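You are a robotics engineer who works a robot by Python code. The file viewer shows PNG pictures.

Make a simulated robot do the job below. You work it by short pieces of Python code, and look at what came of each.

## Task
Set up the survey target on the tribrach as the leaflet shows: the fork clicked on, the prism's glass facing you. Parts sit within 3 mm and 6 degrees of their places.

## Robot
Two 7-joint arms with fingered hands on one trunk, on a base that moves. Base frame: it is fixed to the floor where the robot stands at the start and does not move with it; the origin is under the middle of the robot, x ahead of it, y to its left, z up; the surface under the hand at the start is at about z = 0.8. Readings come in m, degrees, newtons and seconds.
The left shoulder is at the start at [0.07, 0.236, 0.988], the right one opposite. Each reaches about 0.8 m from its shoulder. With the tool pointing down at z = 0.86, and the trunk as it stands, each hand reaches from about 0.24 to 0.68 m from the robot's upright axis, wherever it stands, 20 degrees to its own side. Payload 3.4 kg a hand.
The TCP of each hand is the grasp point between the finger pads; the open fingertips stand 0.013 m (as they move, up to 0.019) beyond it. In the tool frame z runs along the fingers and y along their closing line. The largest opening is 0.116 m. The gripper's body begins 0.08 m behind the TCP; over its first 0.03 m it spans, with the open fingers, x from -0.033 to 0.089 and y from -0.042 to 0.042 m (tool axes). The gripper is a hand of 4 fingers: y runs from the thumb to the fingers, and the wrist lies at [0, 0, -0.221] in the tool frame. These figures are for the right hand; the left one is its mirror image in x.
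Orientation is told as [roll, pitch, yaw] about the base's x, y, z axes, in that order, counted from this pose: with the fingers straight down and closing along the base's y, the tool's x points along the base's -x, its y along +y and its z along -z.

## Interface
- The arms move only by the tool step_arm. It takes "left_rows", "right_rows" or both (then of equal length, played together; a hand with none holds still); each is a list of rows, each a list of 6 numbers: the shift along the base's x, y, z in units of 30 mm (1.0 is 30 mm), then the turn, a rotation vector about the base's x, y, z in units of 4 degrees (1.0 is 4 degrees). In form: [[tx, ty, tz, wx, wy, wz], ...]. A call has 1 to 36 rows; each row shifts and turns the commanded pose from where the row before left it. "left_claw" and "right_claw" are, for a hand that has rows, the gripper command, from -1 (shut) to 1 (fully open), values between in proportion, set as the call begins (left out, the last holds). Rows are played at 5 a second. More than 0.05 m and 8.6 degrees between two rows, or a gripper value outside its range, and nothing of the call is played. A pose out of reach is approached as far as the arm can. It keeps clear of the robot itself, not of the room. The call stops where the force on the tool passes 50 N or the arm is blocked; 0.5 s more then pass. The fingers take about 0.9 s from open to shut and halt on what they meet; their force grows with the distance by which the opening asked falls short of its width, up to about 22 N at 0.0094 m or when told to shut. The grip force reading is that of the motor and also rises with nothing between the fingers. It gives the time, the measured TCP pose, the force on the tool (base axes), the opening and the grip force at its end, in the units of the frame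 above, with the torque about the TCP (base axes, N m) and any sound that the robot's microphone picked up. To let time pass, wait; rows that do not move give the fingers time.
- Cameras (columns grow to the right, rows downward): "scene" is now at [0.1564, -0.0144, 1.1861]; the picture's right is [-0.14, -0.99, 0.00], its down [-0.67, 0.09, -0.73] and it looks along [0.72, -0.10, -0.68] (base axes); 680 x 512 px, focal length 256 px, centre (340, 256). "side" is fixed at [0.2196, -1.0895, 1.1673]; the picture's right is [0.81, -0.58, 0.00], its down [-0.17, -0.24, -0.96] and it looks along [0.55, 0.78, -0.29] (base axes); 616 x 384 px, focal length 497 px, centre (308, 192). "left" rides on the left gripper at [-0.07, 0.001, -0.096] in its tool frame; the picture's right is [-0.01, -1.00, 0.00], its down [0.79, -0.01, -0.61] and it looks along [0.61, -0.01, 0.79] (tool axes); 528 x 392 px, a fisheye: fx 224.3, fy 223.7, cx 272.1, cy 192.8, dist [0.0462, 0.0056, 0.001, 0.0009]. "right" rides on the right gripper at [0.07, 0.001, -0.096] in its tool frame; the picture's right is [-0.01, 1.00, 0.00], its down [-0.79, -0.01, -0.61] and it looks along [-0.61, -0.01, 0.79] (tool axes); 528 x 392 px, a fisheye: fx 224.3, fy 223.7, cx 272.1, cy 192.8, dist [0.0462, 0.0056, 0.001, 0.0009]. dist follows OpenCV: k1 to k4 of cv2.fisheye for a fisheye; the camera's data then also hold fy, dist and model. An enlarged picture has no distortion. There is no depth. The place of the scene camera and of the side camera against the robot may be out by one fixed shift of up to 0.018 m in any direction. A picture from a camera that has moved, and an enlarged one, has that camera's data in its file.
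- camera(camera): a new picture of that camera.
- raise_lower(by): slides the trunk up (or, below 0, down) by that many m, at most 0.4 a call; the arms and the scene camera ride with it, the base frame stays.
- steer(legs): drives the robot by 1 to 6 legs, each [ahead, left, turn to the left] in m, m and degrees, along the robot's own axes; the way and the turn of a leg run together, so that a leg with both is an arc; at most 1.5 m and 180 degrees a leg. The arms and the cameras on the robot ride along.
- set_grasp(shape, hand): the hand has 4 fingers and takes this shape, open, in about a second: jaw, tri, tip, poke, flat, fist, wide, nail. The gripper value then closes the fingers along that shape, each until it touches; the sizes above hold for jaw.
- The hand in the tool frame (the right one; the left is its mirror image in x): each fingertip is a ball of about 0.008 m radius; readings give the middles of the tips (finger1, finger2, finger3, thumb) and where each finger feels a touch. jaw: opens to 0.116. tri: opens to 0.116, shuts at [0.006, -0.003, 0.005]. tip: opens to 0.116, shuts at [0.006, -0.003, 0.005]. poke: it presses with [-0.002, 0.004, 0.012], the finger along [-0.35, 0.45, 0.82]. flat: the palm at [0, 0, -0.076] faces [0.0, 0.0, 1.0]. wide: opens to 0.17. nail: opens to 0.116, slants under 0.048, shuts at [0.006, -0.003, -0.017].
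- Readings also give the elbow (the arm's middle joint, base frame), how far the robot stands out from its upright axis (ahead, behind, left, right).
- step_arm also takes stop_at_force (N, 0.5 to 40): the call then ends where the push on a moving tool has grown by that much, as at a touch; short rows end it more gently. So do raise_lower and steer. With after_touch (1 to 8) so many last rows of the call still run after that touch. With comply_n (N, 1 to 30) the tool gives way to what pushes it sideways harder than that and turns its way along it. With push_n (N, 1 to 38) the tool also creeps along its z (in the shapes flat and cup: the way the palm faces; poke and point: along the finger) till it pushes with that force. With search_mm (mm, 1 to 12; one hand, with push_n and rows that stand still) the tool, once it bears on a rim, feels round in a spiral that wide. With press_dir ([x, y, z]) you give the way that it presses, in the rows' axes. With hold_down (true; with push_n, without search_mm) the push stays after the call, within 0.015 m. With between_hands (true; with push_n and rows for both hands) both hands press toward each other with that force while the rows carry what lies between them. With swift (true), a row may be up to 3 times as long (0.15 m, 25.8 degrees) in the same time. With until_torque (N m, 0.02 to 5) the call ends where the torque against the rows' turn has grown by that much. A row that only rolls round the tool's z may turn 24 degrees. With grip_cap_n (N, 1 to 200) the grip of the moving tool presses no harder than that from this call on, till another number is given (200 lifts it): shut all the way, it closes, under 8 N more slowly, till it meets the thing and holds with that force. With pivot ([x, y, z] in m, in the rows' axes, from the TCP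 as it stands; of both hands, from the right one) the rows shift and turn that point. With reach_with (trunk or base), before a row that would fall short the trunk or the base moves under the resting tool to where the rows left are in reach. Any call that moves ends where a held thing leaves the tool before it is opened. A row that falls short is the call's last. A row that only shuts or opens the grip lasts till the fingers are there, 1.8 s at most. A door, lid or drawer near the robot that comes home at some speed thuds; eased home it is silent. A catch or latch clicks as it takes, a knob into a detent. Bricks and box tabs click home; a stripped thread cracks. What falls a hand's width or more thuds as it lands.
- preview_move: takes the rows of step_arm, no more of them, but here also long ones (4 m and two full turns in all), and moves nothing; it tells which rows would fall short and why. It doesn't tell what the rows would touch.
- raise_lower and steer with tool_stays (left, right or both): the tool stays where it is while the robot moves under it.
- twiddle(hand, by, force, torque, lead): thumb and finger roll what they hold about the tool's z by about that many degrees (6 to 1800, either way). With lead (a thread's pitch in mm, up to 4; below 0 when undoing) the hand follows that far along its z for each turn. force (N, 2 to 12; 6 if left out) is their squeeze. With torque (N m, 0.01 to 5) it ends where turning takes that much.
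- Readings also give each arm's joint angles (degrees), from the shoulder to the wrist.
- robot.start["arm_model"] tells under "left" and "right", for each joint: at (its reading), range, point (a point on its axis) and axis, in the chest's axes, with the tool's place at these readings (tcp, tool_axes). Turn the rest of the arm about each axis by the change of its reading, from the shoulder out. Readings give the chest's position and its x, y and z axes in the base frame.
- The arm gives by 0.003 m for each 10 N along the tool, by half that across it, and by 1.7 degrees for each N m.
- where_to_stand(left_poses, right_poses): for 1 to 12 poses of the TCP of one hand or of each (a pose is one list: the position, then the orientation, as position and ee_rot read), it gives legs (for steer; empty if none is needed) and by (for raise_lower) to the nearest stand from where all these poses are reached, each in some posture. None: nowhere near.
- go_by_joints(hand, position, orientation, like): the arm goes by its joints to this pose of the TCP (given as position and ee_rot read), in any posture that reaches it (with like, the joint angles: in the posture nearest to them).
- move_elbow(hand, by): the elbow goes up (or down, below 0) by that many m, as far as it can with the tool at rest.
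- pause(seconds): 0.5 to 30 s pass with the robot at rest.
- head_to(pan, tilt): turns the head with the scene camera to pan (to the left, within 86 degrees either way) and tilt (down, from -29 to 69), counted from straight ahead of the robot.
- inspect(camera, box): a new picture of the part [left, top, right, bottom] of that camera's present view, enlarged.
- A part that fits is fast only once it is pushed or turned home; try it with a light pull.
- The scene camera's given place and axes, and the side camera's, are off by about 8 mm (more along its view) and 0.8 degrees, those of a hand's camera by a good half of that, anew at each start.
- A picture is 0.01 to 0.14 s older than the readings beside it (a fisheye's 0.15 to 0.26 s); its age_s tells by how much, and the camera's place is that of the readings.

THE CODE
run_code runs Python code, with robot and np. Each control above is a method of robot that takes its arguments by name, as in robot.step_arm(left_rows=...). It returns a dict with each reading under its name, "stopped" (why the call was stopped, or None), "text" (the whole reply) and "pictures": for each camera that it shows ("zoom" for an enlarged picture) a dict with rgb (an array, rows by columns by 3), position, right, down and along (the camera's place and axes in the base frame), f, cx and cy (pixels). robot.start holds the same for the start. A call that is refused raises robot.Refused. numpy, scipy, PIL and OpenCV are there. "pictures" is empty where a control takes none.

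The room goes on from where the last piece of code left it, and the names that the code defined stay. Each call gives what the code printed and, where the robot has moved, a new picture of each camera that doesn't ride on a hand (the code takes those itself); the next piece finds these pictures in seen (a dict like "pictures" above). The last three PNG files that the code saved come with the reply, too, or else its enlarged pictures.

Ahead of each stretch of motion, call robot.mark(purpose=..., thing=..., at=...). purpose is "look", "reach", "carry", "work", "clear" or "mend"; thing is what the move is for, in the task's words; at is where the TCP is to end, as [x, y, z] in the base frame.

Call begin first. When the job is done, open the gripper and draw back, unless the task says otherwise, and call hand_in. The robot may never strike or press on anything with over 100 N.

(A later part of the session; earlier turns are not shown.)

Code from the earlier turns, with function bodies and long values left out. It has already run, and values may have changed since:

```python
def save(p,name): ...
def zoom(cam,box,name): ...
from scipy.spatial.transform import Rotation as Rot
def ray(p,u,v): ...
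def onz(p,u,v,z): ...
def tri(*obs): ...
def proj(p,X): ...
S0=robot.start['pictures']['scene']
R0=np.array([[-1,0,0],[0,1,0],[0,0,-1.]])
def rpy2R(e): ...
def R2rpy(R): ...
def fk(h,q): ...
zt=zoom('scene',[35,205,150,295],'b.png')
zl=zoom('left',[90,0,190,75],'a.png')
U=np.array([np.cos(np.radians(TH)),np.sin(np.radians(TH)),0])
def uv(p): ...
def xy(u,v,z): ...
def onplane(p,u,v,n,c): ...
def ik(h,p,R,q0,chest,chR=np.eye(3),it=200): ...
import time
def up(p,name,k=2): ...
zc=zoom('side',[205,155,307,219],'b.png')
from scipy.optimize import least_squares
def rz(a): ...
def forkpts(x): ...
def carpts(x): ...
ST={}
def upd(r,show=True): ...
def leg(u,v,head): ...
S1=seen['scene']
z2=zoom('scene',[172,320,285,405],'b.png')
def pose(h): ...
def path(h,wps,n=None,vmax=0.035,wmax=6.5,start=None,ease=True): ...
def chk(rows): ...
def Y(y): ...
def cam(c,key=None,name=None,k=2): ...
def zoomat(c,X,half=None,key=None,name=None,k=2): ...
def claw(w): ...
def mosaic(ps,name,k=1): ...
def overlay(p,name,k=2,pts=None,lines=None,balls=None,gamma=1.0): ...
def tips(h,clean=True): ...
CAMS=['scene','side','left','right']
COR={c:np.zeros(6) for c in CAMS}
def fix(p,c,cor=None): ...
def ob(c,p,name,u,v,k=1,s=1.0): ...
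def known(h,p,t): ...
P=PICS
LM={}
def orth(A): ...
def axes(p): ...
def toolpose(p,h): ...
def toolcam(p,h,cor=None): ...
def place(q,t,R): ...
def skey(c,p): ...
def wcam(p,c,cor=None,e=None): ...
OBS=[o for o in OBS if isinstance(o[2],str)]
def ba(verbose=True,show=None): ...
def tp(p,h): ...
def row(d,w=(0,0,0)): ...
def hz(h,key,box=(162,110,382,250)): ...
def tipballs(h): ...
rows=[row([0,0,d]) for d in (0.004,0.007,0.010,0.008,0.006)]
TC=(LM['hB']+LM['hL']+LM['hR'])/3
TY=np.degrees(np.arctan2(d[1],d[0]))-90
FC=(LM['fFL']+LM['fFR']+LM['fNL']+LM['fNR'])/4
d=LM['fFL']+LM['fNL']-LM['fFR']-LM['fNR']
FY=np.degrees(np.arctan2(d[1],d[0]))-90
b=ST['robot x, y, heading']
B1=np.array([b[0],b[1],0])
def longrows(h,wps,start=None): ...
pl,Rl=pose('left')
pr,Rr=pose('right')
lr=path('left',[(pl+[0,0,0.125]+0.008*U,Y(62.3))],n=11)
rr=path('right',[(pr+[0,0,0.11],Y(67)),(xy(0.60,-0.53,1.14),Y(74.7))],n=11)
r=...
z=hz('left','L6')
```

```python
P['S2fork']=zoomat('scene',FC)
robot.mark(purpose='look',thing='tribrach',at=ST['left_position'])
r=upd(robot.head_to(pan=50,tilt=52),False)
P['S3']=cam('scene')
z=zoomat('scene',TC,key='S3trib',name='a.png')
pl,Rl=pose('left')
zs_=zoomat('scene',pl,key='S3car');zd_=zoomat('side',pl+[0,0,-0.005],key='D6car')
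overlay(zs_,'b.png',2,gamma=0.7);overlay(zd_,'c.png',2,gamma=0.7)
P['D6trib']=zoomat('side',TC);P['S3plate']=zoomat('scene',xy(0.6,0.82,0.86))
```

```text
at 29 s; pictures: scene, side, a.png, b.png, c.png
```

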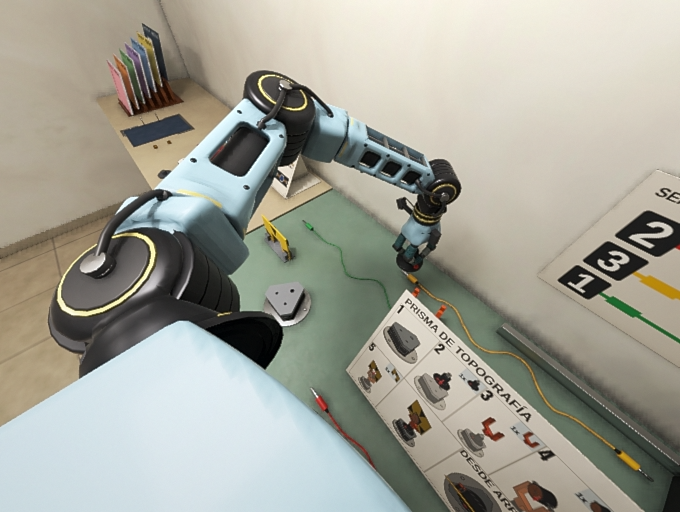

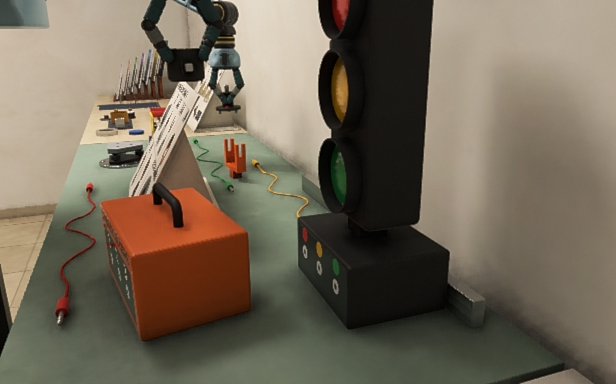

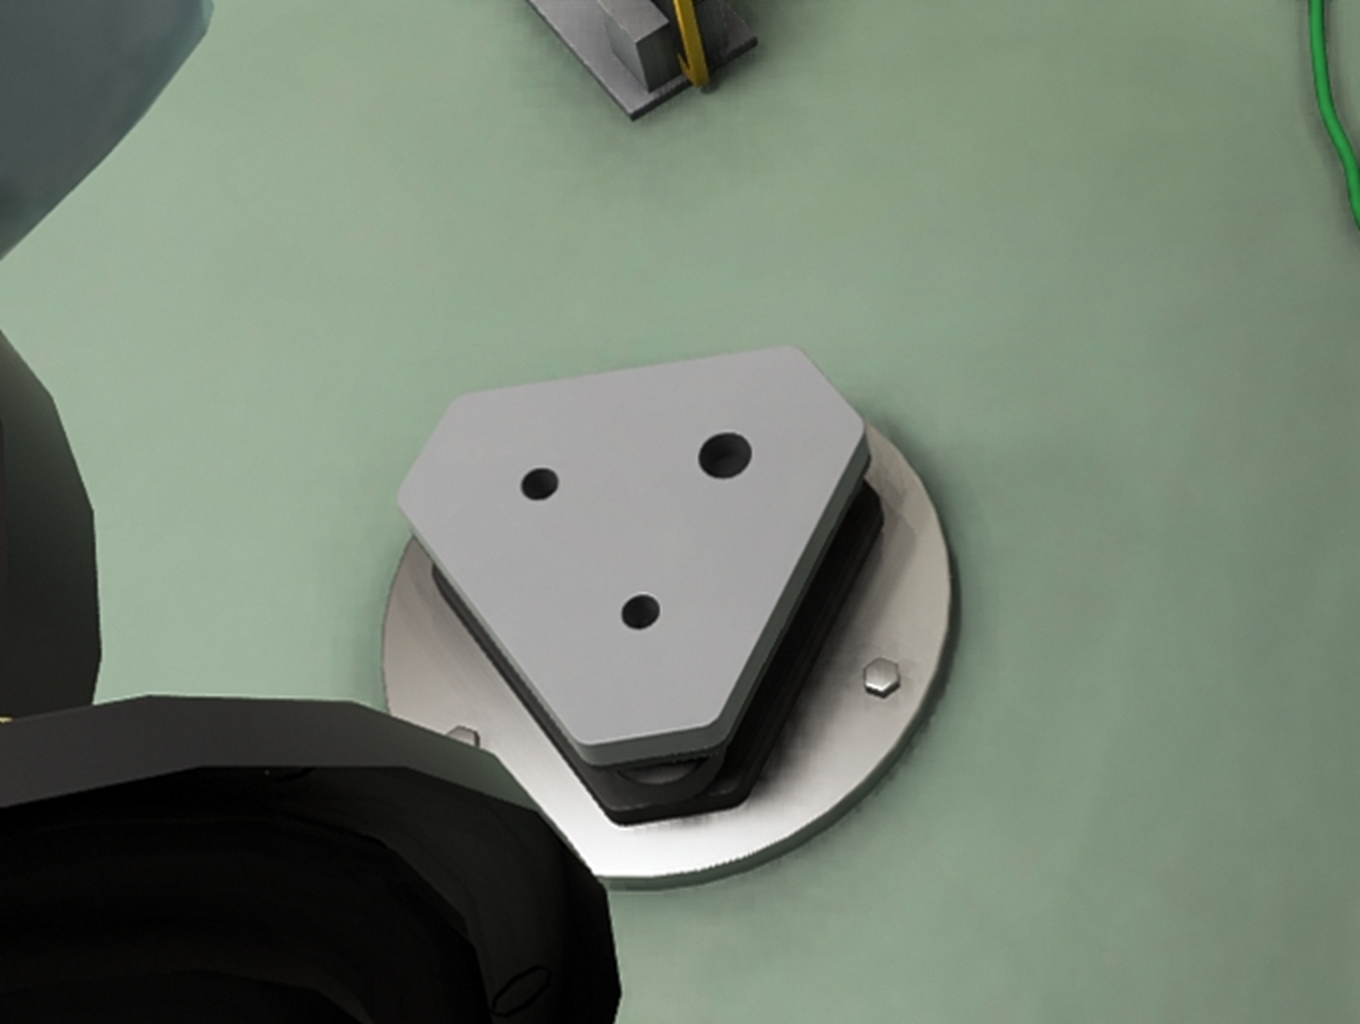

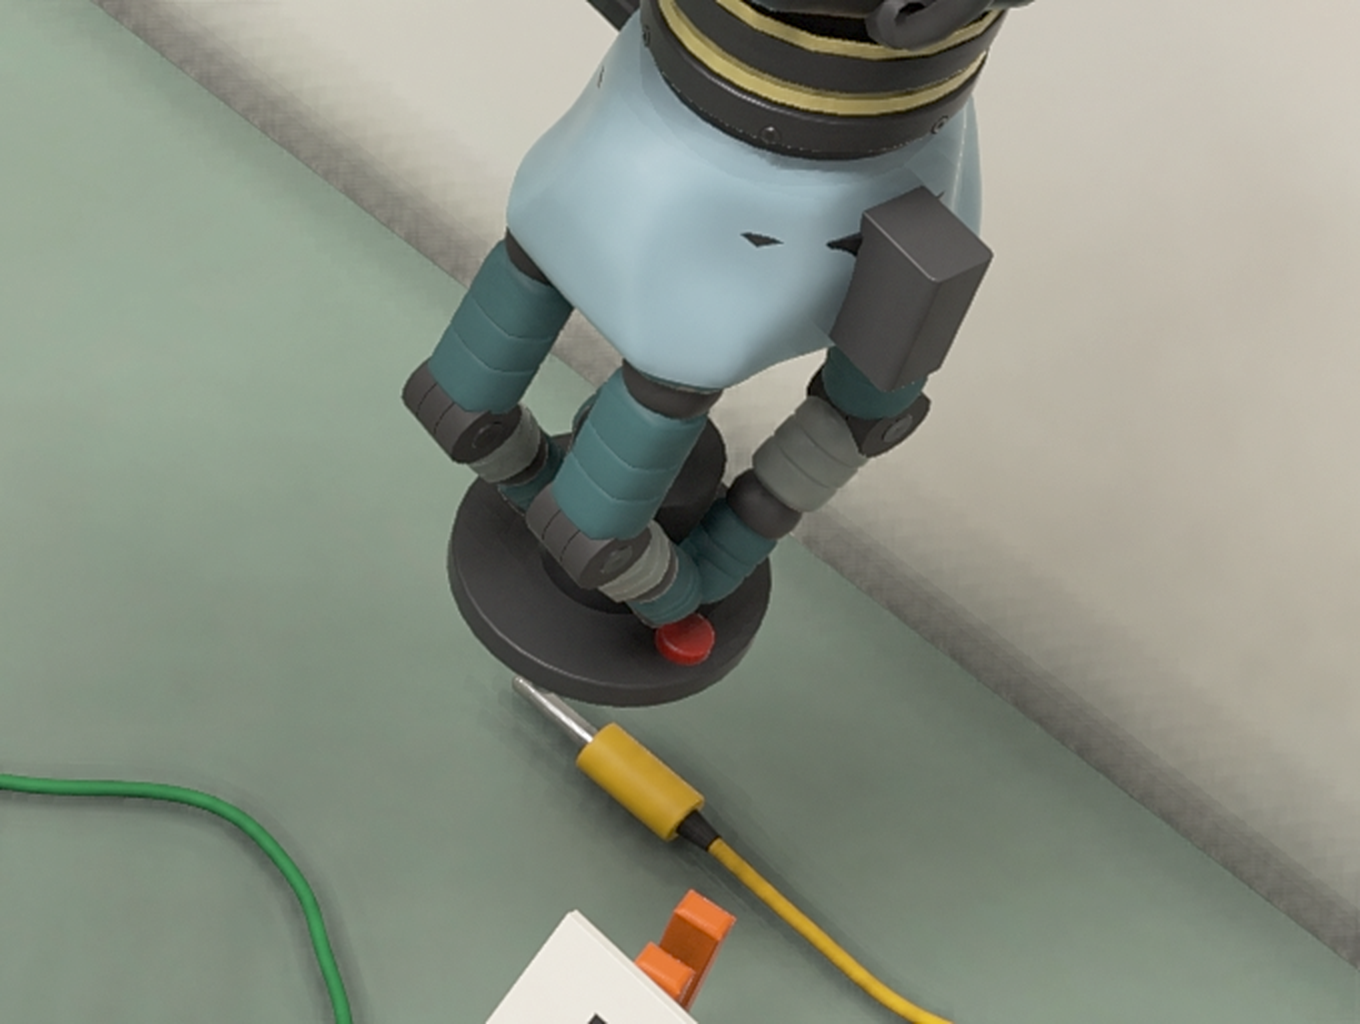

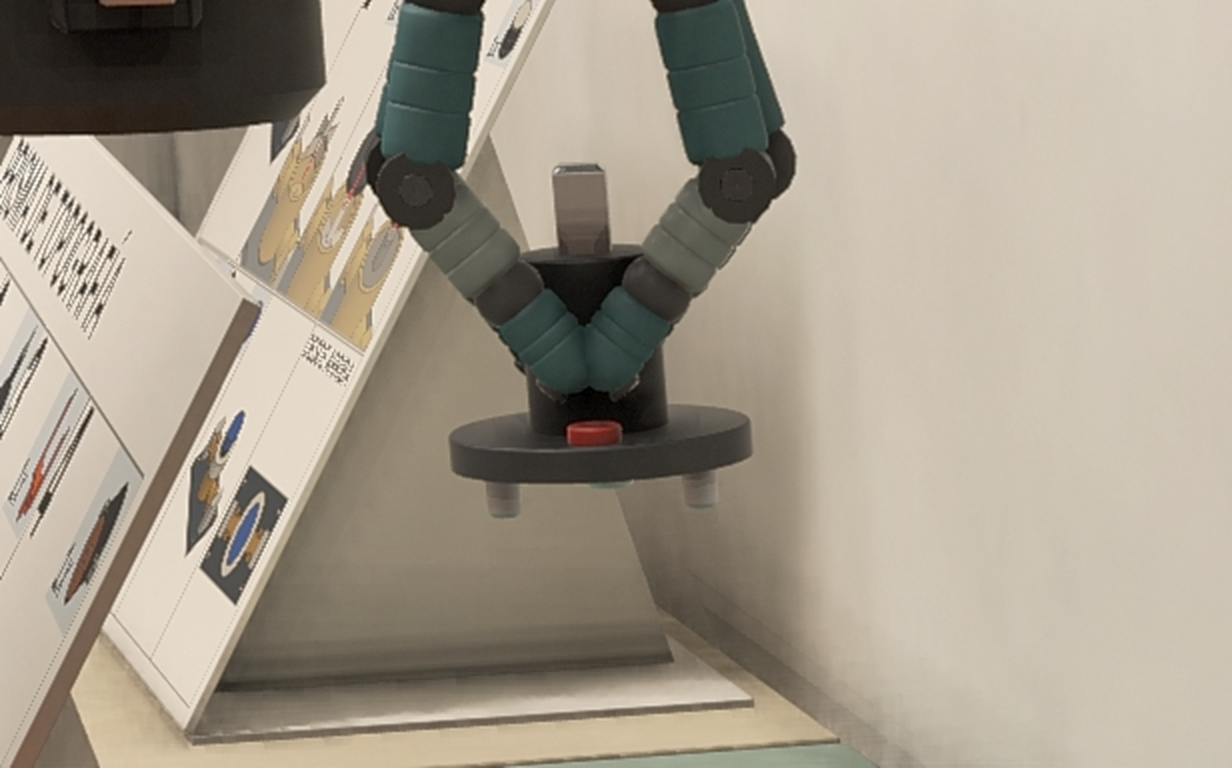

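```python
for n,(u,v) in {'hB':(725,455),'hL':(539.5,483.5),'hR':(640.5,611)}.items(): ob('scene',P['S3trib'],n,u,v,2)
ob('scene',P['S3car'],'lTL',573,913,2);ob('scene',P['S3car'],'fFR',704,912,2);ob('scene',P['S3car'],'fNR',663,969,2);ob('side',P['D6car'],'lTR',250,303,2,2)
ba(show=['hB','hL','hR','fFR','fNR'])
def circ(c,r,a0=0,a1=360,n=91,ax=2):
    t=np.radians(np.linspace(a0,a1,n));e=np.eye(3);i,j=[(1,2),(2,0),(0,1)][ax]
    return np.array(c)+r*(np.cos(t)[:,None]*e[i]+np.sin(t)[:,None]*e[j])
def seg(a,b): return np.array([a,b],float)
def dcurve(q,C,uvp):
    s=proj(q,C)
    if len(s)==1: return s[0]-uvp
    a=s[:-1];d=s[1:]-a;L=(d*d).sum(1)+1e-12;t=np.clip(((uvp-a)*d).sum(1)/L,0,1);e=a+t[:,None]*d-uvp;i=np.argmin((e*e).sum(1))
    return np.array([(d[i,0]*(a[i]-uvp)[1]-d[i,1]*(a[i]-uvp)[0])/np.sqrt(L[i])])
def T(x): return np.array(x[:3]),Rot.from_rotvec(x[3:6]).as_matrix()
def app(Tt,C): return np.atleast_2d(C)@Tt[1].T+Tt[0]
def mul(A,B): return (A[0]+A[1]@B[0],A[1]@B[1])
def inv(A): return (-A[1].T@A[0],A[1].T)
def carM(d=(0.035,0.016,0.0062,0.066,0.068,0.048,0.026,0.025)):
    rd,rs,w,hc,ht,hs,rp,rdot=d
    M={'db':circ([0,0,0],rd),'dt':circ([0,0,0.008],rd),'st':circ([0,0,hs],rs),'sb':circ([0,0,0.008],rs),'top':[[0,0,ht]],'dot':[[-rdot,0,0.012]],
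       'pL':[[-rp/2,rp*.866,-0.008]],'pR':[[-rp/2,-rp*.866,-0.008]],'pB':[[rp,0,-0.008]],'sFL':[[w,w,hc]],'sFR':[[w,-w,hc]],'sNL':[[-w,w,hc]],'sNR':[[-w,-w,hc]],'bFL':[[w,w,hs]],'bFR':[[w,-w,hs]]}
    return {k:np.array(v,float) for k,v in M.items()}
def resid(q,Tt,M,obs,k=2,off=(0,0)):
    out=[]
    for n,u,v in obs:
        C=app(Tt,M[n]);out+=list(dcurve(q,C,np.array([u/k,v/k])+off))
    return np.array(out)
oL2=[('sFL',468,677),('sFR',611,681),('sNL',466,791),('sNR',604,795),('top',538,745),('st',366,650),('st',710,655),('st',538,486),('sb',538,372),('dt',217,500),('dt',862,500),('dt',538,829),('db',538,162),('bFL',477,605),('bFR',606,610)]
oL3=[('sFL',472,752),('sFR',608,754),('top',539,805),('st',390,640),('st',688,640),('st',539,533),('sb',539,357),('dt',286,420),('dt',791,420),('db',539,185),('dt',539,207),('bFL',481,621),('bFR',598,623)]
oD0=[('top',610,190),('dot',625,521),('pL',506,610),('pR',748,598),('st',615,318),('dt',622,555),('db',622,595),('dt',437,512),('dt',807,492)]
oS1=[('top',579,423),('dot',764,544),('dt',720,399),('dt',502,590)]
def f(x):
    M=carM(x[4:]);Tt=(x[:3],rz(x[3]))
    return np.r_[resid(wcam(P['L2car'],'left'),Tt,M,oL2),resid(wcam(P['L3'],'left'),Tt,M,oL3),resid(wcam(zc,'side'),Tt,M,oD0),resid(wcam(z2,'scene'),Tt,M,oS1)]
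s=least_squares(f,[0.7542,-0.1452,0.808,62.4,0.035,0.016,0.0062,0.066,0.068,0.048,0.026,0.025],x_scale=[1e-3]*3+[1]+[1e-3]*8,loss='soft_l1');print(s.x,s.fun.round(1))
CD=s.x[4:];CM=carM(CD)
```

```text
res scene pc [-10.6  -2.2] mm
  res left dot [-0.3  1.6] mm
  res left fFR [-1.8 -0.6] mm
  res left fNR [-2.3 -0.2] mm
  res scene fNR [-1.1 -0.1] mm
  res scene lTL [14.6  1.1] mm
  res left lTL [9.6 0.6] mm
  res left tip [-0.3  0.9] mm
  res right tip [-1.  -0.5] mm
  res side tip [-0.3 -1.3] mm
  res scene hB [-1.4 -0.7] mm
  res scene hR [ 0.2 -1.1] mm
  res scene lTL [-0.3 -2.6] mm
  res scene fFR [54.9 29.5] mm
  res scene fNR [55.1 29.3] mm
scene [-3.5 -9.1 -4.1] [-0.98  0.78  0.86]
side [10.   5.4 11.9] [-0.09 -0.37  0.88]
left [ 0.4 -0.2  3.9] [-0.03 -0.06 -0.05]
right [ 0.8 -3.2 -9.7] [ 0.02 -0.29  0.1 ]
hB [0.6503 0.4243 0.867 ]
hL [0.6193 0.4562 0.8674]
hR [0.6077 0.4138 0.8668]
fFR [0.8284 0.0504 0.9   ]
fNR [0.81   0.0527 0.8995]
[ 0.7549 -0.1423  0.8098 60.372   0.0346  0.0161  0.0058  0.0674  0.0684
  0.0494  0.0265  0.0256] [ 2.7 -3.5 -0.9 -0.9  0.5  4.2 -3.1  6.4 -0.6 -0.2  0.4 -0.2 -1.  -0.9
 -0.7 -2.   1.7  1.2  0.8 -2.4 -0.8 -0.6  0.9 -0.7  0.   0.5 -0.6  0.3
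  3.2  1.2 -1.5  0.9  1.1 -1.5 -1.   0.7  0.6 -1.4 -0.6 -0.3  0.6  0.
  0.4 -0.1  0.9 -1.1  2.6 -0.9 -3.1  0.8  1.5 -2.6  1.5  1.   0.2  0.1
 -0.3  0.8 -2.9]
at 29 s; pictures: none, as the robot has not moved
```

```python
OBS=[o for o in OBS if not(isinstance(o[2],str) and ((o[1] is P['S3car'] and o[2] in('fFR','fNR')) or o[1] is S0 or (o[1] is S1)))]
ob('scene',P['S3car'],'fFL',704,912,2);ob('scene',P['S3car'],'fNL',663,969,2)
ba(False);ba(show=['hB','hL','hR','fFR','fNR','fFL','fNL','spig','lTL'])
s=least_squares(f,[0.7542,-0.1452,0.808,62.4,0.035,0.016,0.0062,0.066,0.068,0.048,0.026,0.025],x_scale=[1e-3]*3+[1]+[1e-3]*8,loss='soft_l1');print(s.x,s.fun.round(1))
CD=s.x[4:];CM=carM(CD)
```

```text
res right tip [ 0.6 -0.9] mm
  res side tip [-0.4 -1.4] mm
scene [-0.3 -0.5  1.1] [-0.44  0.48  0.28]
side [ 7.8  3.6 13.7] [-0.31 -0.21  0.49]
left [ 0.4 -0.5  4.1] [-0.28 -0.05  0.23]
right [ 0.5 -3.1 -9. ] [ 0.02 -0.27  0.17]
hB [0.6506 0.4313 0.8551]
hL [0.6191 0.4637 0.855 ]
hR [0.6072 0.42   0.8551]
fFR [0.8268 0.0454 0.8968]
fNR [0.8082 0.0473 0.8964]
fFL [0.8357 0.1255 0.8966]
fNL [0.8169 0.1273 0.8963]
spig [ 0.7538 -0.1455  0.8757]
lTL [0.7108 0.1387 1.0622]
[ 0.7539 -0.1455  0.8074 61.3823  0.0352  0.0164  0.006   0.0673  0.0684
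  0.0488  0.0261  0.0258] [ 2.2 -3.8 -0.3 -2.7  1.4  4.7 -1.2  5.6  0.2 -0.6  0.3  0.4  0.6 -0.1
  0.4 -1.5  1.8  2.6  0.  -3.5 -0.6 -3.1  1.5  0.  -0.3  0.   0.2  0.3
  0.9 -0.2 -3.8 -3.9 -0.4 -3.3 -7.  -5.6  0.9 -0.  -1.1 -0.1  0.5 -0.
  0.5  0.7  0.6 -0.6  1.  -0.3 -1.   2.1  2.9  0.6  2.  -0.4  0.5 -0.3
  0.4  0.4  0.3]
at 29 s; pictures: none, as the robot has not moved
```

```python
def carM(d):
    rd,rs,w,hc,ht,hs,rp,rdot,wx=d
    M={'db':circ([0,0,0],rd),'dt':circ([0,0,0.008],rd),'st':circ([0,0,hs],rs),'sb':circ([0,0,0.008],rs),'top':[[0,0,ht]],'dot':[[-rdot,0,0.012]],
       'pL':[[-rp/2,rp*.866,-0.008]],'pR':[[-rp/2,-rp*.866,-0.008]],'pB':[[rp,0,-0.008]],'sFL':[[wx,w,hc]],'sFR':[[wx,-w,hc]],'sNL':[[-wx,w,hc]],'sNR':[[-wx,-w,hc]],'bFL':[[wx,w,hs]],'bFR':[[wx,-w,hs]]}
    return {k:np.array(v,float) for k,v in M.items()}
s=least_squares(f,[0.7542,-0.1452,0.808,62.4,0.035,0.016,0.0062,0.066,0.068,0.048,0.026,0.025,0.005],x_scale=[1e-3]*3+[1]+[1e-3]*9,loss='soft_l1');print(s.x,s.fun.round(1))
CD=s.x[4:];CM=carM(CD)
oL6=[('sFL',454,768),('sFR',598,770),('top',524,821),('st',376,640),('st',686,645),('st',531,538),('db',540,169),('dt',540,193),('dt',281,390),('dt',800,395),('bFL',468,628),('bFR',593,629),('db',420,197),('db',660,195)]
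oD6=[('pL',504,514),('pR',702,503),('top',580,166),('dot',594,426),('db',600,483),('dt',600,448),('dt',450,439),('dt',751,421)]
oS3=[('dot',686,636),('db',620,706),('dt',620,688),('db',447,570),('db',771,590)]
TL6=tp(P['L6'],'left')
def g(x):
    Tt=T(x);Tw=mul(TL6,Tt)
    return np.r_[resid(toolcam(P['L6'],'left'),Tt,CM,oL6)*0.6,resid(wcam(P['D6car'],'side'),Tw,CM,oD6,off=x[6:8]),resid(wcam(P['S3car'],'scene'),Tw,CM,oS3,off=x[8:10]),x[6:10]/3]
x0=np.r_[0,0,0.033,Rot.from_matrix(R0.T).as_rotvec(),0,0,0,0]
s=least_squares(g,x0,x_scale=[1e-3]*3+[1e-2]*3+[1]*4,loss='soft_l1');print(s.x,s.fun.round(1))
HC=T(s.x);print('carrier in tool',HC[0],Rot.from_matrix(R0@HC[1]).as_euler('xyz',degrees=True))
Tw=mul(TL6,HC)
a=overlay(toolcam(P['L6'],'left'),'a.png',2,pts=np.vstack([app(HC,v) for v in CM.values() if len(v)==1]),lines=[app(HC,v) for v in CM.values() if len(v)>1],gamma=0.6)
a=overlay(wcam(P['D6car'],'side'),'b.png',2,pts=np.vstack([app(Tw,v) for v in CM.values() if len(v)==1]),lines=[app(Tw,v) for v in CM.values() if len(v)>1],gamma=0.7)
```

```text
[ 0.7539 -0.1454  0.8074 61.5416  0.0352  0.0163  0.0062  0.0668  0.0684
  0.0481  0.0261  0.0258  0.0052] [ 0.8 -0.9  0.4  0.1  0.5 -0.8  0.2 -0.   0.1 -0.8  0.1  0.   1.8  0.
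  0.5 -1.5  1.6  2.8 -1.3 -0.8  0.1 -0.5  0.4  0.4  0.3  0.3  0.2  0.3
  0.8 -0.5 -1.6 -3.8 -0.4 -3.3 -6.9 -5.5 -0.1  0.5 -0.6  0.4  0.4 -0.1
  0.7  0.7  0.7 -0.6  1.1 -0.4  0.8  2.1  2.9  0.6  2.  -0.5  0.5 -0.3
  0.3  0.4  0.3]
[-0.0022 -0.0019  0.0306 -0.0574  3.105   0.0456 -1.2113 -5.4745  1.5464
 -0.014 ] [ 0.3 -0.6  0.1  0.9 -0.1  0.5  0.8  0.4  0.5 -0.5  0.3  0.3 -0.3  0.9
 -1.7  0.  -0.2 -0.1 -1.   0.5 -2.5  0.1 -1.8 -0.8 -2.4 -0.4  0.5  1.7
  1.6  0.1  0.4  0.7 -1.8  1.1  0.1 -0.7 -2.6 -0.4 -1.8  0.5 -0. ]
carrier in tool [-0.0022 -0.0019  0.0306] [-1.6435 -2.0747 -2.0886]
at 29 s; pictures: a.png, b.png
```

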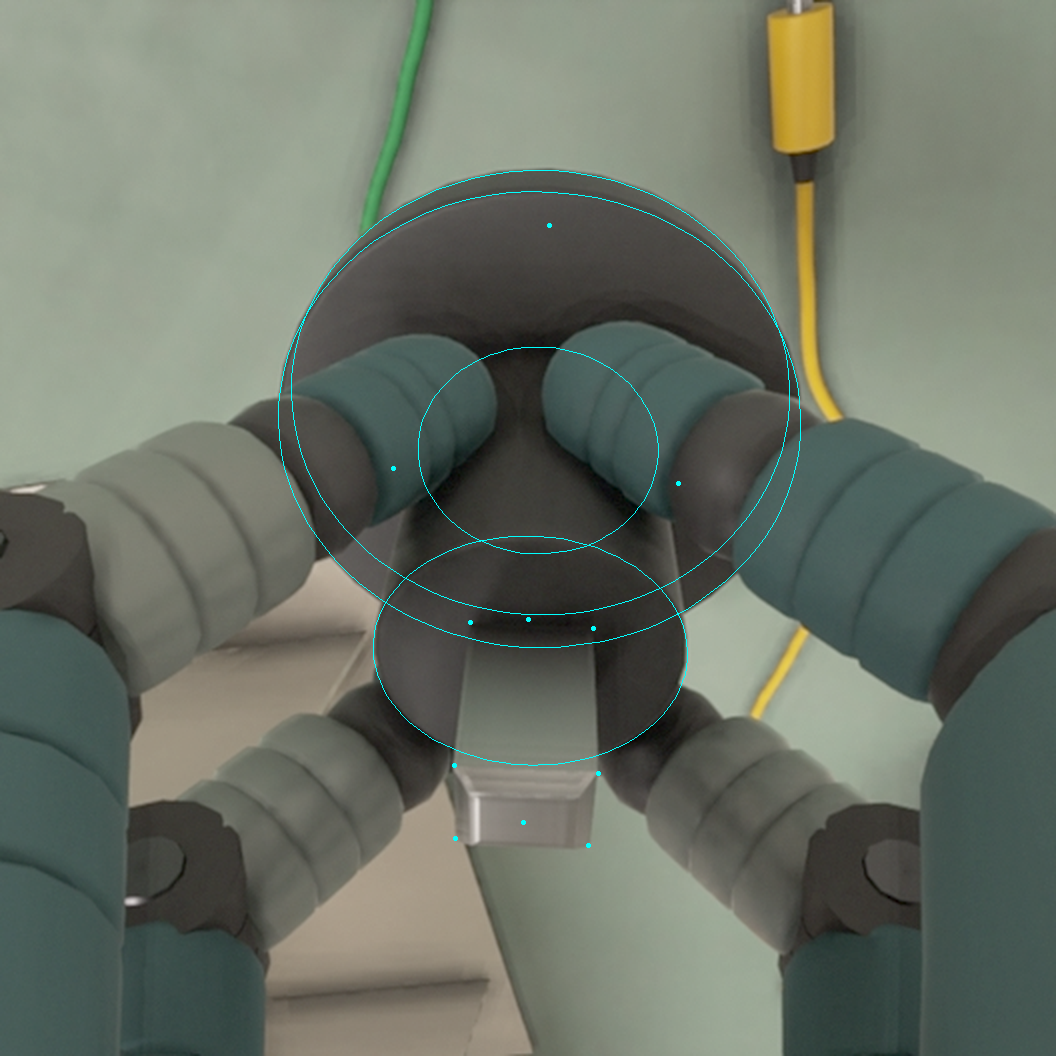

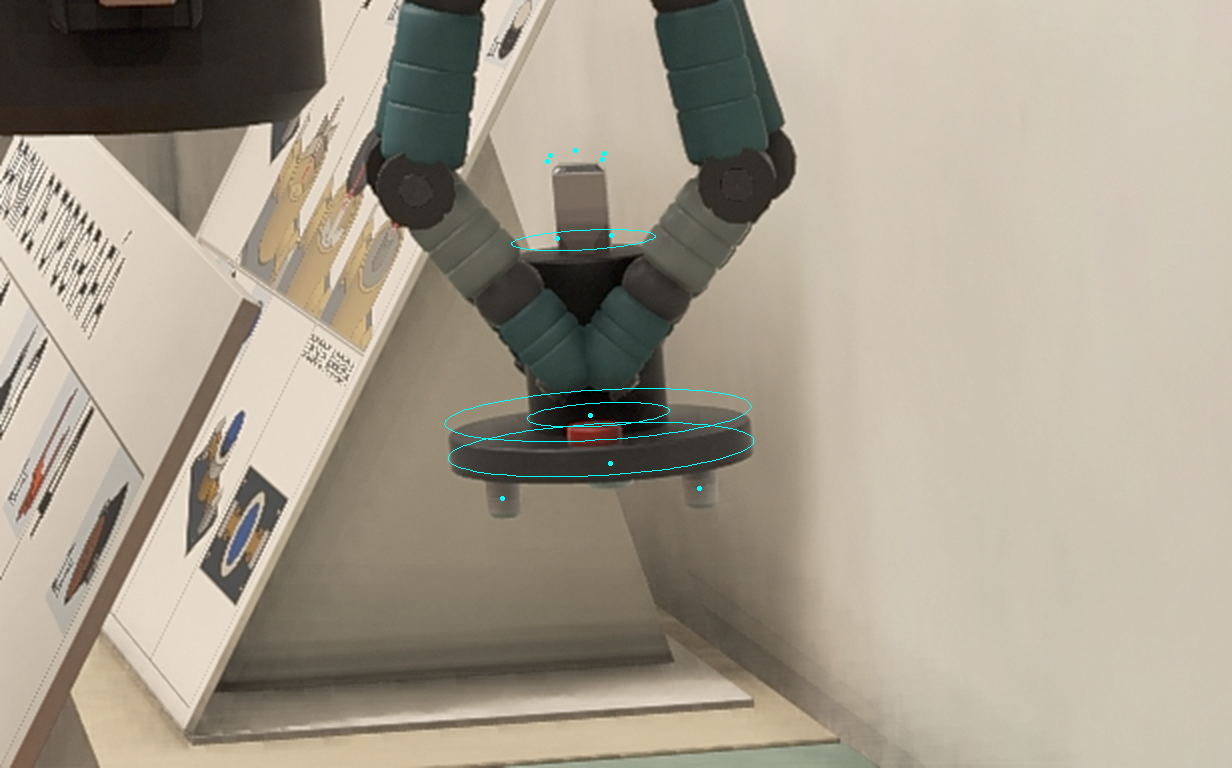

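```python
PAR={};PRI={};BL={}
def par(n,x0,sig,mean=None):
    if n not in PAR: PAR[n]=np.array(x0,float)
    PRI[n]=(np.array(x0 if mean is None else mean,float),np.ones(len(PAR[n]))*np.array(sig,float));return n
for c in CAMS: par('cor_'+c,COR[c],[.009,.009,.012,.012,.012,.012] if c in('scene','side') else [.004,.004,.006,.007,.007,.007],np.zeros(6))
par('tipoff',[0,0],0.001);par('st_None',np.zeros(6),1e-7)
def stn(c,p):
    k=skey(c,p)
    if k is None: return 'st_None'
    return par('st_'+str([k[0]]+[float(x) for x in k[1:]]),np.zeros(6),[.0006]*3+[.0012]*3 if c!='scene' else [.0008]*3+[.0015]*3)
def W(p,c,V=None):
    V=V or PAR;return wcam(p,c,V['cor_'+c],V[stn(c,p)])
def TP(p,h,V=None):
    V=V or PAR;t,R=toolpose(p,h);e=V[stn(h,p)];return t+e[:3],Rot.from_rotvec(e[3:]).as_matrix()@R
def TC_(p,h): return toolcam(p,h,PAR['cor_'+h])
def sgm(q,X,s,mm=0.00015): return np.hypot(s,q['f']*mm/np.dot(X-q['position'],q['along']))
def lmobs(key,c,p,L,k=2,s=0.8):
    for n,u,v in L:
        if 'lm_'+n not in PAR: par('lm_'+n,LM[n],1.0)
    def fn(V):
        q=W(p,c,V);return np.concatenate([(proj(q,V['lm_'+n])[0]-[u/k,v/k])/sgm(q,V['lm_'+n],s) for n,u,v in L])
    BL[key]=(['cor_'+c,stn(c,p)]+sorted({'lm_'+n for n,_,_ in L}),fn)
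def tipobs(key,c,p,h,ph,L,k=2,s=1.5):
    def fn(V):
        q=W(p,c,V);Tt=TP(ph,h,V);o=[]
        for t,u,v in L:
            X=app(Tt,np.array(t)+[0,np.sign(t[1])*V['tipoff'][0],V['tipoff'][1]])[0];o.append((proj(q,X)[0]-[u/k,v/k])/sgm(q,X,s,0.0004))
        return np.concatenate(o)
    BL[key]=(sorted({'cor_'+c,stn(c,p),stn(h,ph),'tipoff'}),fn)
MODELS={}
def PT(x): return np.array(x[:3]),Rot.from_euler('xyz',x[3:6]).as_matrix()
def objT(pn,held=None,V=None):
    V=V or PAR;Tt=PT(V[pn])
    if held: Tt=mul(TP(held[1],held[0],V),(Tt[0],R0@Tt[1]))
    return Tt
def objobs(key,c,p,typ,pn,L,held=None,k=2,s=0.8):
    def fn(V):
        q=W(p,c,V);Tt=objT(pn,held,V);M=MODELS[typ](V['dim_'+typ])
        return resid(q,Tt,M,L,k)/sgm(q,Tt[0],s)
    BL[key]=(sorted({'cor_'+c,stn(c,p),pn,'dim_'+typ}|({stn(*held)} if held else set())),fn)
def solve(it=6,verbose=True,thr=2.5):
    global COV,IDX
    names=sorted({n for b in BL.values() for n in b[0]});IDX={};N=0
    for n in names: IDX[n]=slice(N,N+len(PAR[n]));N+=len(PAR[n])
    for i in range(it):
        H=np.zeros((N,N));g=np.zeros(N);RES={}
        for n in names:
            m,sg=PRI[n];H[IDX[n],IDX[n]]+=np.diag(1/sg**2);g[IDX[n]]+=(PAR[n]-m)/sg**2
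        for key,(ps,fn) in BL.items():
            r0=fn(PAR);RES[key]=r0;ii=np.concatenate([np.arange(N)[IDX[n]] for n in ps]);J=[]
            for n in ps:
                for j in range(len(PAR[n])):
                    if PRI[n][1][j]<2e-7: J.append(r0*0);continue
                    o=PAR[n][j];PAR[n][j]=o+1e-6;J.append((fn(PAR)-r0)/1e-6);PAR[n][j]=o
            J=np.array(J).T;w=1/np.sqrt(1+(r0/1.5)**2) if i<2 else 1/(1+(r0/2.5)**2)
            H[np.ix_(ii,ii)]+=J.T@(w[:,None]*J);g[ii]+=J.T@(w*r0)
        dd=np.sqrt(np.diag(H));COV=np.linalg.inv(H/np.outer(dd,dd))/np.outer(dd,dd);dx=-COV@g
        for n in names: PAR[n]=PAR[n]+dx[IDX[n]]
    for c in CAMS: COR[c]=PAR['cor_'+c]
    if verbose:
        for key,(ps,fn) in BL.items():
            r0=fn(PAR)
            if np.abs(r0).max()>thr: print('  res',key,r0.round(1))
        for c in CAMS: print(c,(COR[c][:3]*1000).round(1),np.degrees(COR[c][3:]).round(2))
def shp(n):
    x=PAR[n];e=np.sqrt(np.diag(COV)[IDX[n]]);print(n,x[:3],np.degrees(x[3:]).round(2),'+-',(e[:3]*1000).round(2),np.degrees(e[3:]).round(2))
def shd(n): print(n,(PAR[n]*1000).round(1))
def draw(p,c,items,name,k=2,gamma=0.7):
    pts=[];ls=[]
    for typ,Tt in items:
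        for v in MODELS[typ](PAR['dim_'+typ]).values():
            (pts if len(v)==1 else ls).append(app(Tt,v))
    return overlay(W(p,c),name,k,pts=np.vstack(pts) if pts else None,lines=ls,gamma=gamma)
grp={}
for c,p,n,u,v,s_ in OBS:
    if isinstance(n,str):
        if n in('spig','dot','spA','spB','hB','hL','hR'): continue
        grp.setdefault((id(p),'lm'),[c,p,[]])[2].append((n,u,v))
    else: grp.setdefault((id(p),'tip'),[c,p,[],n[0],n[1]])[2].append((n[2],u,v))
nm={id(v):k for k,v in P.items()}
for (i,t),g_ in grp.items():
    if t=='lm': lmobs(f'lm_{nm.get(i,i)}',g_[0],g_[1],g_[2],1)
    else: tipobs(f'tip_{nm.get(i,i)}',g_[0],g_[1],g_[3],g_[4],g_[2],1)
def carM2(d):
    M=carM(d[:9]);rd,td=d[0],d[9];M['dt']=circ([0,0,td],rd);M['sb']=circ([0,0,td],d[1]);M['dot']=np.array([[-d[7],0,d[10]]])
    for n in('pL','pR','pB'): M[n][0,2]=-d[11]
    return M
MODELS['car']=carM2;par('dim_car',list(CD)+[0.008,0.012,0.008],0.001)
FIX=1e-7
par('car0',[0.7539,-0.1454,0.808,0,0,np.radians(62)],[1,1,1,FIX,FIX,1])
objobs('car_L2','left',P['L2car'],'car','car0',oL2);objobs('car_L3','left',P['L3'],'car','car0',oL3);objobs('car_D0','side',zc,'car','car0',[o for o in oD0 if o[0] not in('dt',)]+[('dt',622,553)]);objobs('car_S1','scene',z2,'car','car0',oS1)
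objobs('car_L1','left',P['L1car'],'car','car0',[('top',284,295),('dot',338,304),('dt',232,285),('dt',295,363),('dt',295,214)],k=1)
par('carH',[-0.002,-0.002,0.031,0,0,0],1)
hl=('left',P['L6'])
objobs('carH_L6','left',P['L6'],'car','carH',oL6,hl);objobs('carH_D6','side',P['D6car'],'car','carH',[o for o in oD6 if o[0]!='dt']+[('dt',600,448)],hl);objobs('carH_S3','scene',P['S3car'],'car','carH',oS3,hl)
def tribM(d):
    rp,ra,rb=d;M={'hB':[[rp,0,0]],'hL':[[-rp/2,rp*.866,0]],'hR':[[-rp/2,-rp*.866,0]]}
    M={k:np.array(v,float) for k,v in M.items()}
    C=[]
    for k in range(3):
        for sg in(-1,1): C.append(rz(120*k)@[ra,sg*rb,0])
    for k,n in enumerate(['eF','eFL','eL','eN','eR','eFR']): M[n]=seg(C[k],C[(k+1)%6])
    return M
MODELS['trib']=tribM;par('dim_trib',[0.026,0.06,0.016],[0.001,0.01,0.01])
par('trib',[0.6256,0.4383,0.855,0,0,np.radians(-15.2)],[1,1,1,FIX,FIX,1])
objobs('tr_S0','scene',zt,'trib','trib',[('hB',346,151),('hL',195,215),('hR',314,225)],k=1)
objobs('tr_L0','left',zl,'trib','trib',[('hB',184,35),('hL',156,152),('hR',268,193)],k=1)
objobs('tr_L1','left',P['L1trib'],'trib','trib',[('hB',615,529),('hL',607,607),('hR',700,609)])
objobs('tr_S3','scene',P['S3trib'],'trib','trib',[('hB',725,455),('hL',539.5,483.5),('hR',640.5,611),('eF',830,385),('eFL',630,368),('eL',430,444),('eN',490,618),('eR',650,734),('eFR',792,572)])
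t0=time.time();solve();print(time.time()-t0)
for n in('car0','carH','trib'): shp(n)
shd('dim_car');shd('dim_trib');shd('tipoff')
draw(P['L6'],'left',[('car',objT('carH',hl))],'a.png');draw(P['D6car'],'side',[('car',objT('carH',hl))],'b.png');draw(P['D6trib'],'side',[('trib',objT('trib'))],'c.png')
```

```text
res car_L2 [ 0.6 -0.3 -0.1  0.5  0.5 -0.6 -0.1  0.  -0.2 -0.7 -0.8 -0.5  0.2 -0.7
 -0.4 -0.5  1.4  3.  -1.1  0.2  0.   0.3]
  res carH_S3 [ 1.  -0.8  1.1 -0.3 -0.7 -5.7]
scene [-2.1 -2.2 -2.5] [-0.35  0.64  0.31]
side [7.5 4.  8.7] [-0.12 -0.18  0.5 ]
left [ 0.7 -0.2  3. ] [-0.27 -0.19  0.05]
right [  0.5  -3.  -10.8] [-0.05 -0.25  0.19]
3.9364709854125977
car0 [ 0.7545 -0.1437  0.8109] [ 0.    0.   61.81] +- [0.44 0.48 1.13] [0.   0.   0.38]
carH [-0.0034 -0.0019  0.0282] [-1.47 -1.65 -0.78] +- [0.46 0.3  1.22] [0.16 0.38 0.68]
trib [0.626  0.439  0.8589] [  0.     0.   -15.35] +- [0.8  1.04 1.91] [0.   0.   0.25]
dim_car [34.8 16.   6.1 66.4 67.9 48.2 26.2 26.2  5.1  8.1 11.7  9.1]
dim_trib [26.  57.3 15.3]
tipoff [ 0.5 -0.3]
at 29 s; pictures: a.png, b.png, c.png
```

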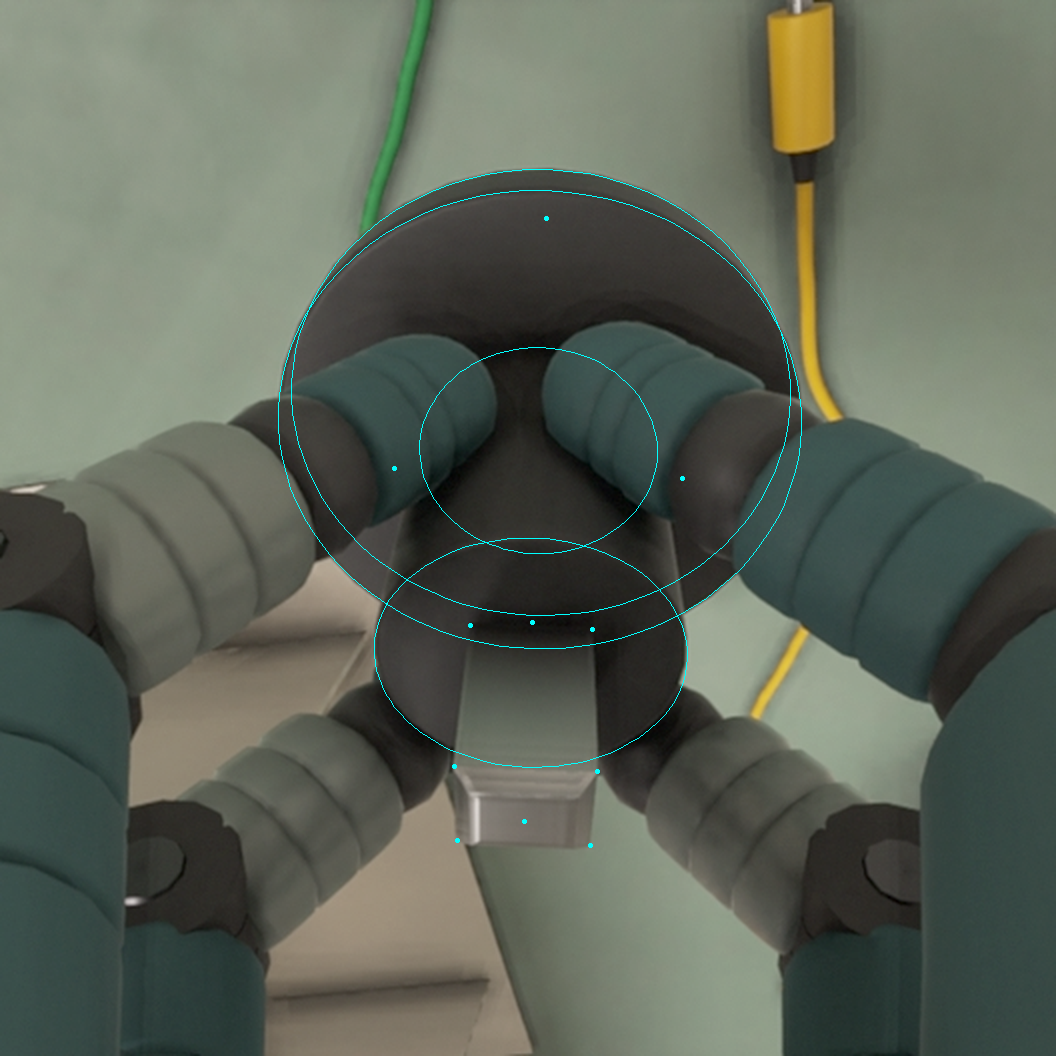

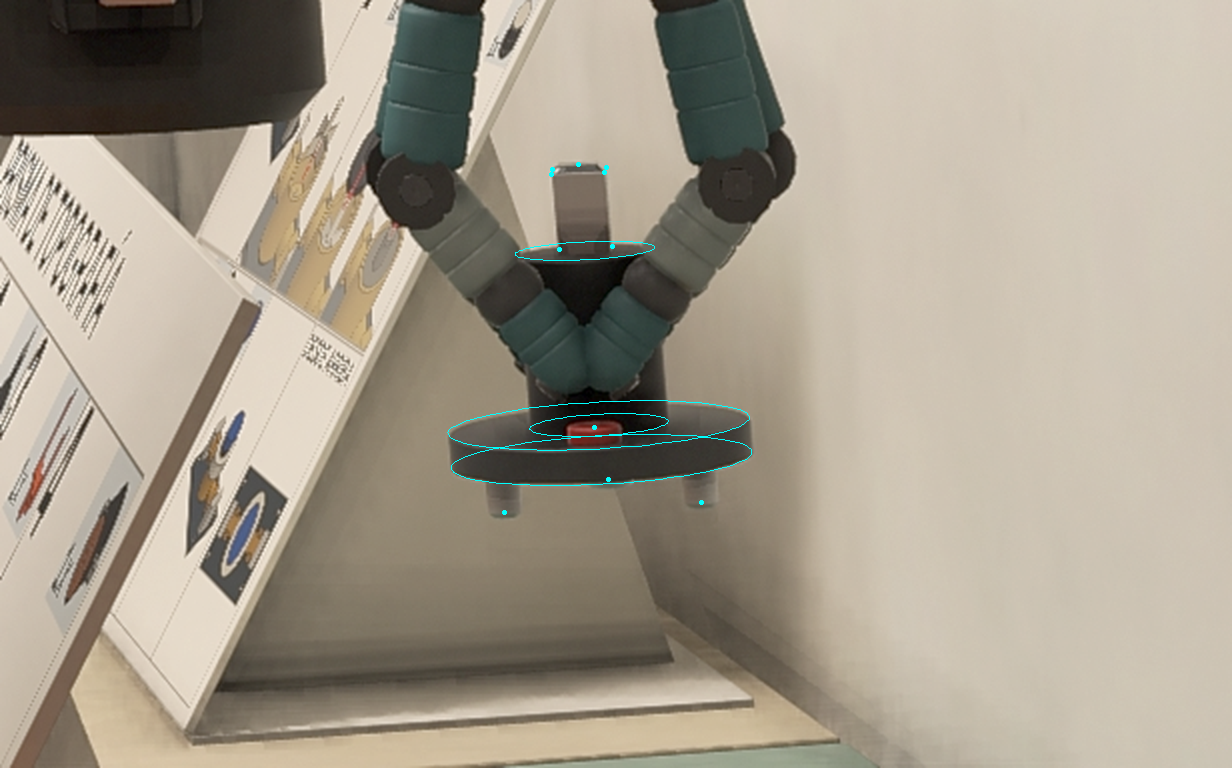

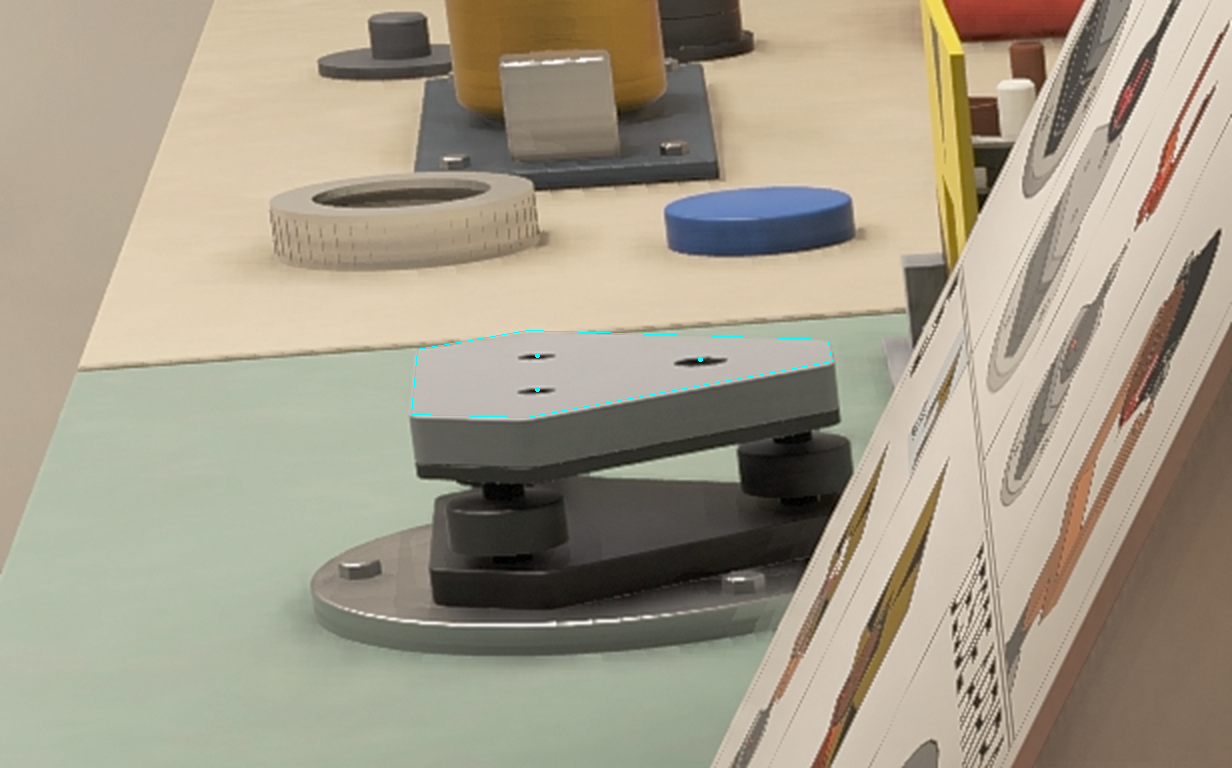

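```python
objobs('tr_D','side',P['D6trib'],'trib','trib',[('hB',700,360),('hL',537,356),('hR',536,390),('eN',413,385),('eR',470,417),('eFR',680,391),('eF',831,351)])
ps,fn=BL.pop('carH_S3');objobs('carH_S3','scene',P['S3car'],'car','carH',oS3[:-1],hl)
solve(3,False);shp('trib');shp('carH')
def inhand(pn): t,R=PT(PAR[pn]);return (t,R0@R)
def goal(Tobj,pn,dz=0): return mul((Tobj[0]+[0,0,dz],Tobj[1]),inv(inhand(pn)))
G=goal(objT('trib'),'carH',0.024);print(G[0],R2rpy(G[1]))
lr=path('left',[(xy(0.70,0.52,0.995),Y(30)),(G[0]+[0,0,0.04]+0.02*U,G[1]),(G[0],G[1])],n=20,start=TP(P['L6'],'left'));chk(lr)
print(robot.preview_move(left_rows=lr)['text'].split('\n')[0])
robot.mark(purpose='carry',thing='carrier',at=goal(objT('trib'),'carH')[0].tolist())
r=upd(robot.step_arm(left_rows=lr))
z=hz('left','L7',(152,20,392,240));hl7=('left',z)
P['D7']=zoomat('side',objT('trib')[0]+[0,0,0.02]);P['S7']=zoomat('scene',objT('trib')[0]+[0,0,0.02])
it=[('car',objT('carH',hl7)),('trib',objT('trib'))]
draw(z,'left',it,'a.png');draw(P['D7'],'side',it,'b.png');draw(P['S7'],'scene',it,'c.png')
```

```text
trib [0.6261 0.4391 0.8585] [  0.     0.   -15.39] +- [0.72 0.91 1.54] [0.   0.   0.24]
carH [-0.0034 -0.0019  0.0283] [-1.45 -1.7  -0.48] +- [0.46 0.3  1.21] [0.17 0.38 0.68]
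[0.6238 0.4409 0.9109] [  1.4599   1.6884 -14.8692]
20 rows; max step 0.02528018796238983 4.645235478756765
every row is in reach
stopped: None t 33.5
left [0.6224, 0.4424, 0.9104] uv [0.4836 0.591  0.9104] [1.3, 1.9, -14.8] F [0.0, -1.0, -2.8] T [0.02, 0.03, -0.01] open 0.0078 21.9 q [82.5, 107.8, -126.3, 120.9, -114.4, 54.5, -68.7] elb [0.2612 0.6426 1.3274]
right [0.5283, -0.3464, 1.1402] uv [ 0.601  -0.1947  1.1402] [-0.1, 0.1, 74.4] F [-0.1, 0.1, -1.8] T [-0.01, -0.02, -0.03] open 0.0389 21.7 q [109.4, 91.1, -103.9, 132.0, -86.8, 94.3, 41.5] elb [ 0.3514 -0.3722  1.3358]
base [0.2832, 0.0639, -15.0] [0.2563 0.1364] chest [0.2857, 0.0654, 1.3362]
  > left_touch: [[-0.0146, 0.0084, 0.0039], -, -, [-0.017, -0.0055, 0.0017]]
  > right_touch: [[0.0156, 0.0211, 0.0038], [-0.0159, 0.0227, 0.0043], [-0.0176, -0.0242, 0.0039], [0.0158, -0.0218, 0.0044]]
  > left joints allow a turn about the tool's z of: [100.0, -250.0]
at 33 s; pictures: scene, side, a.png, b.png, c.png
```

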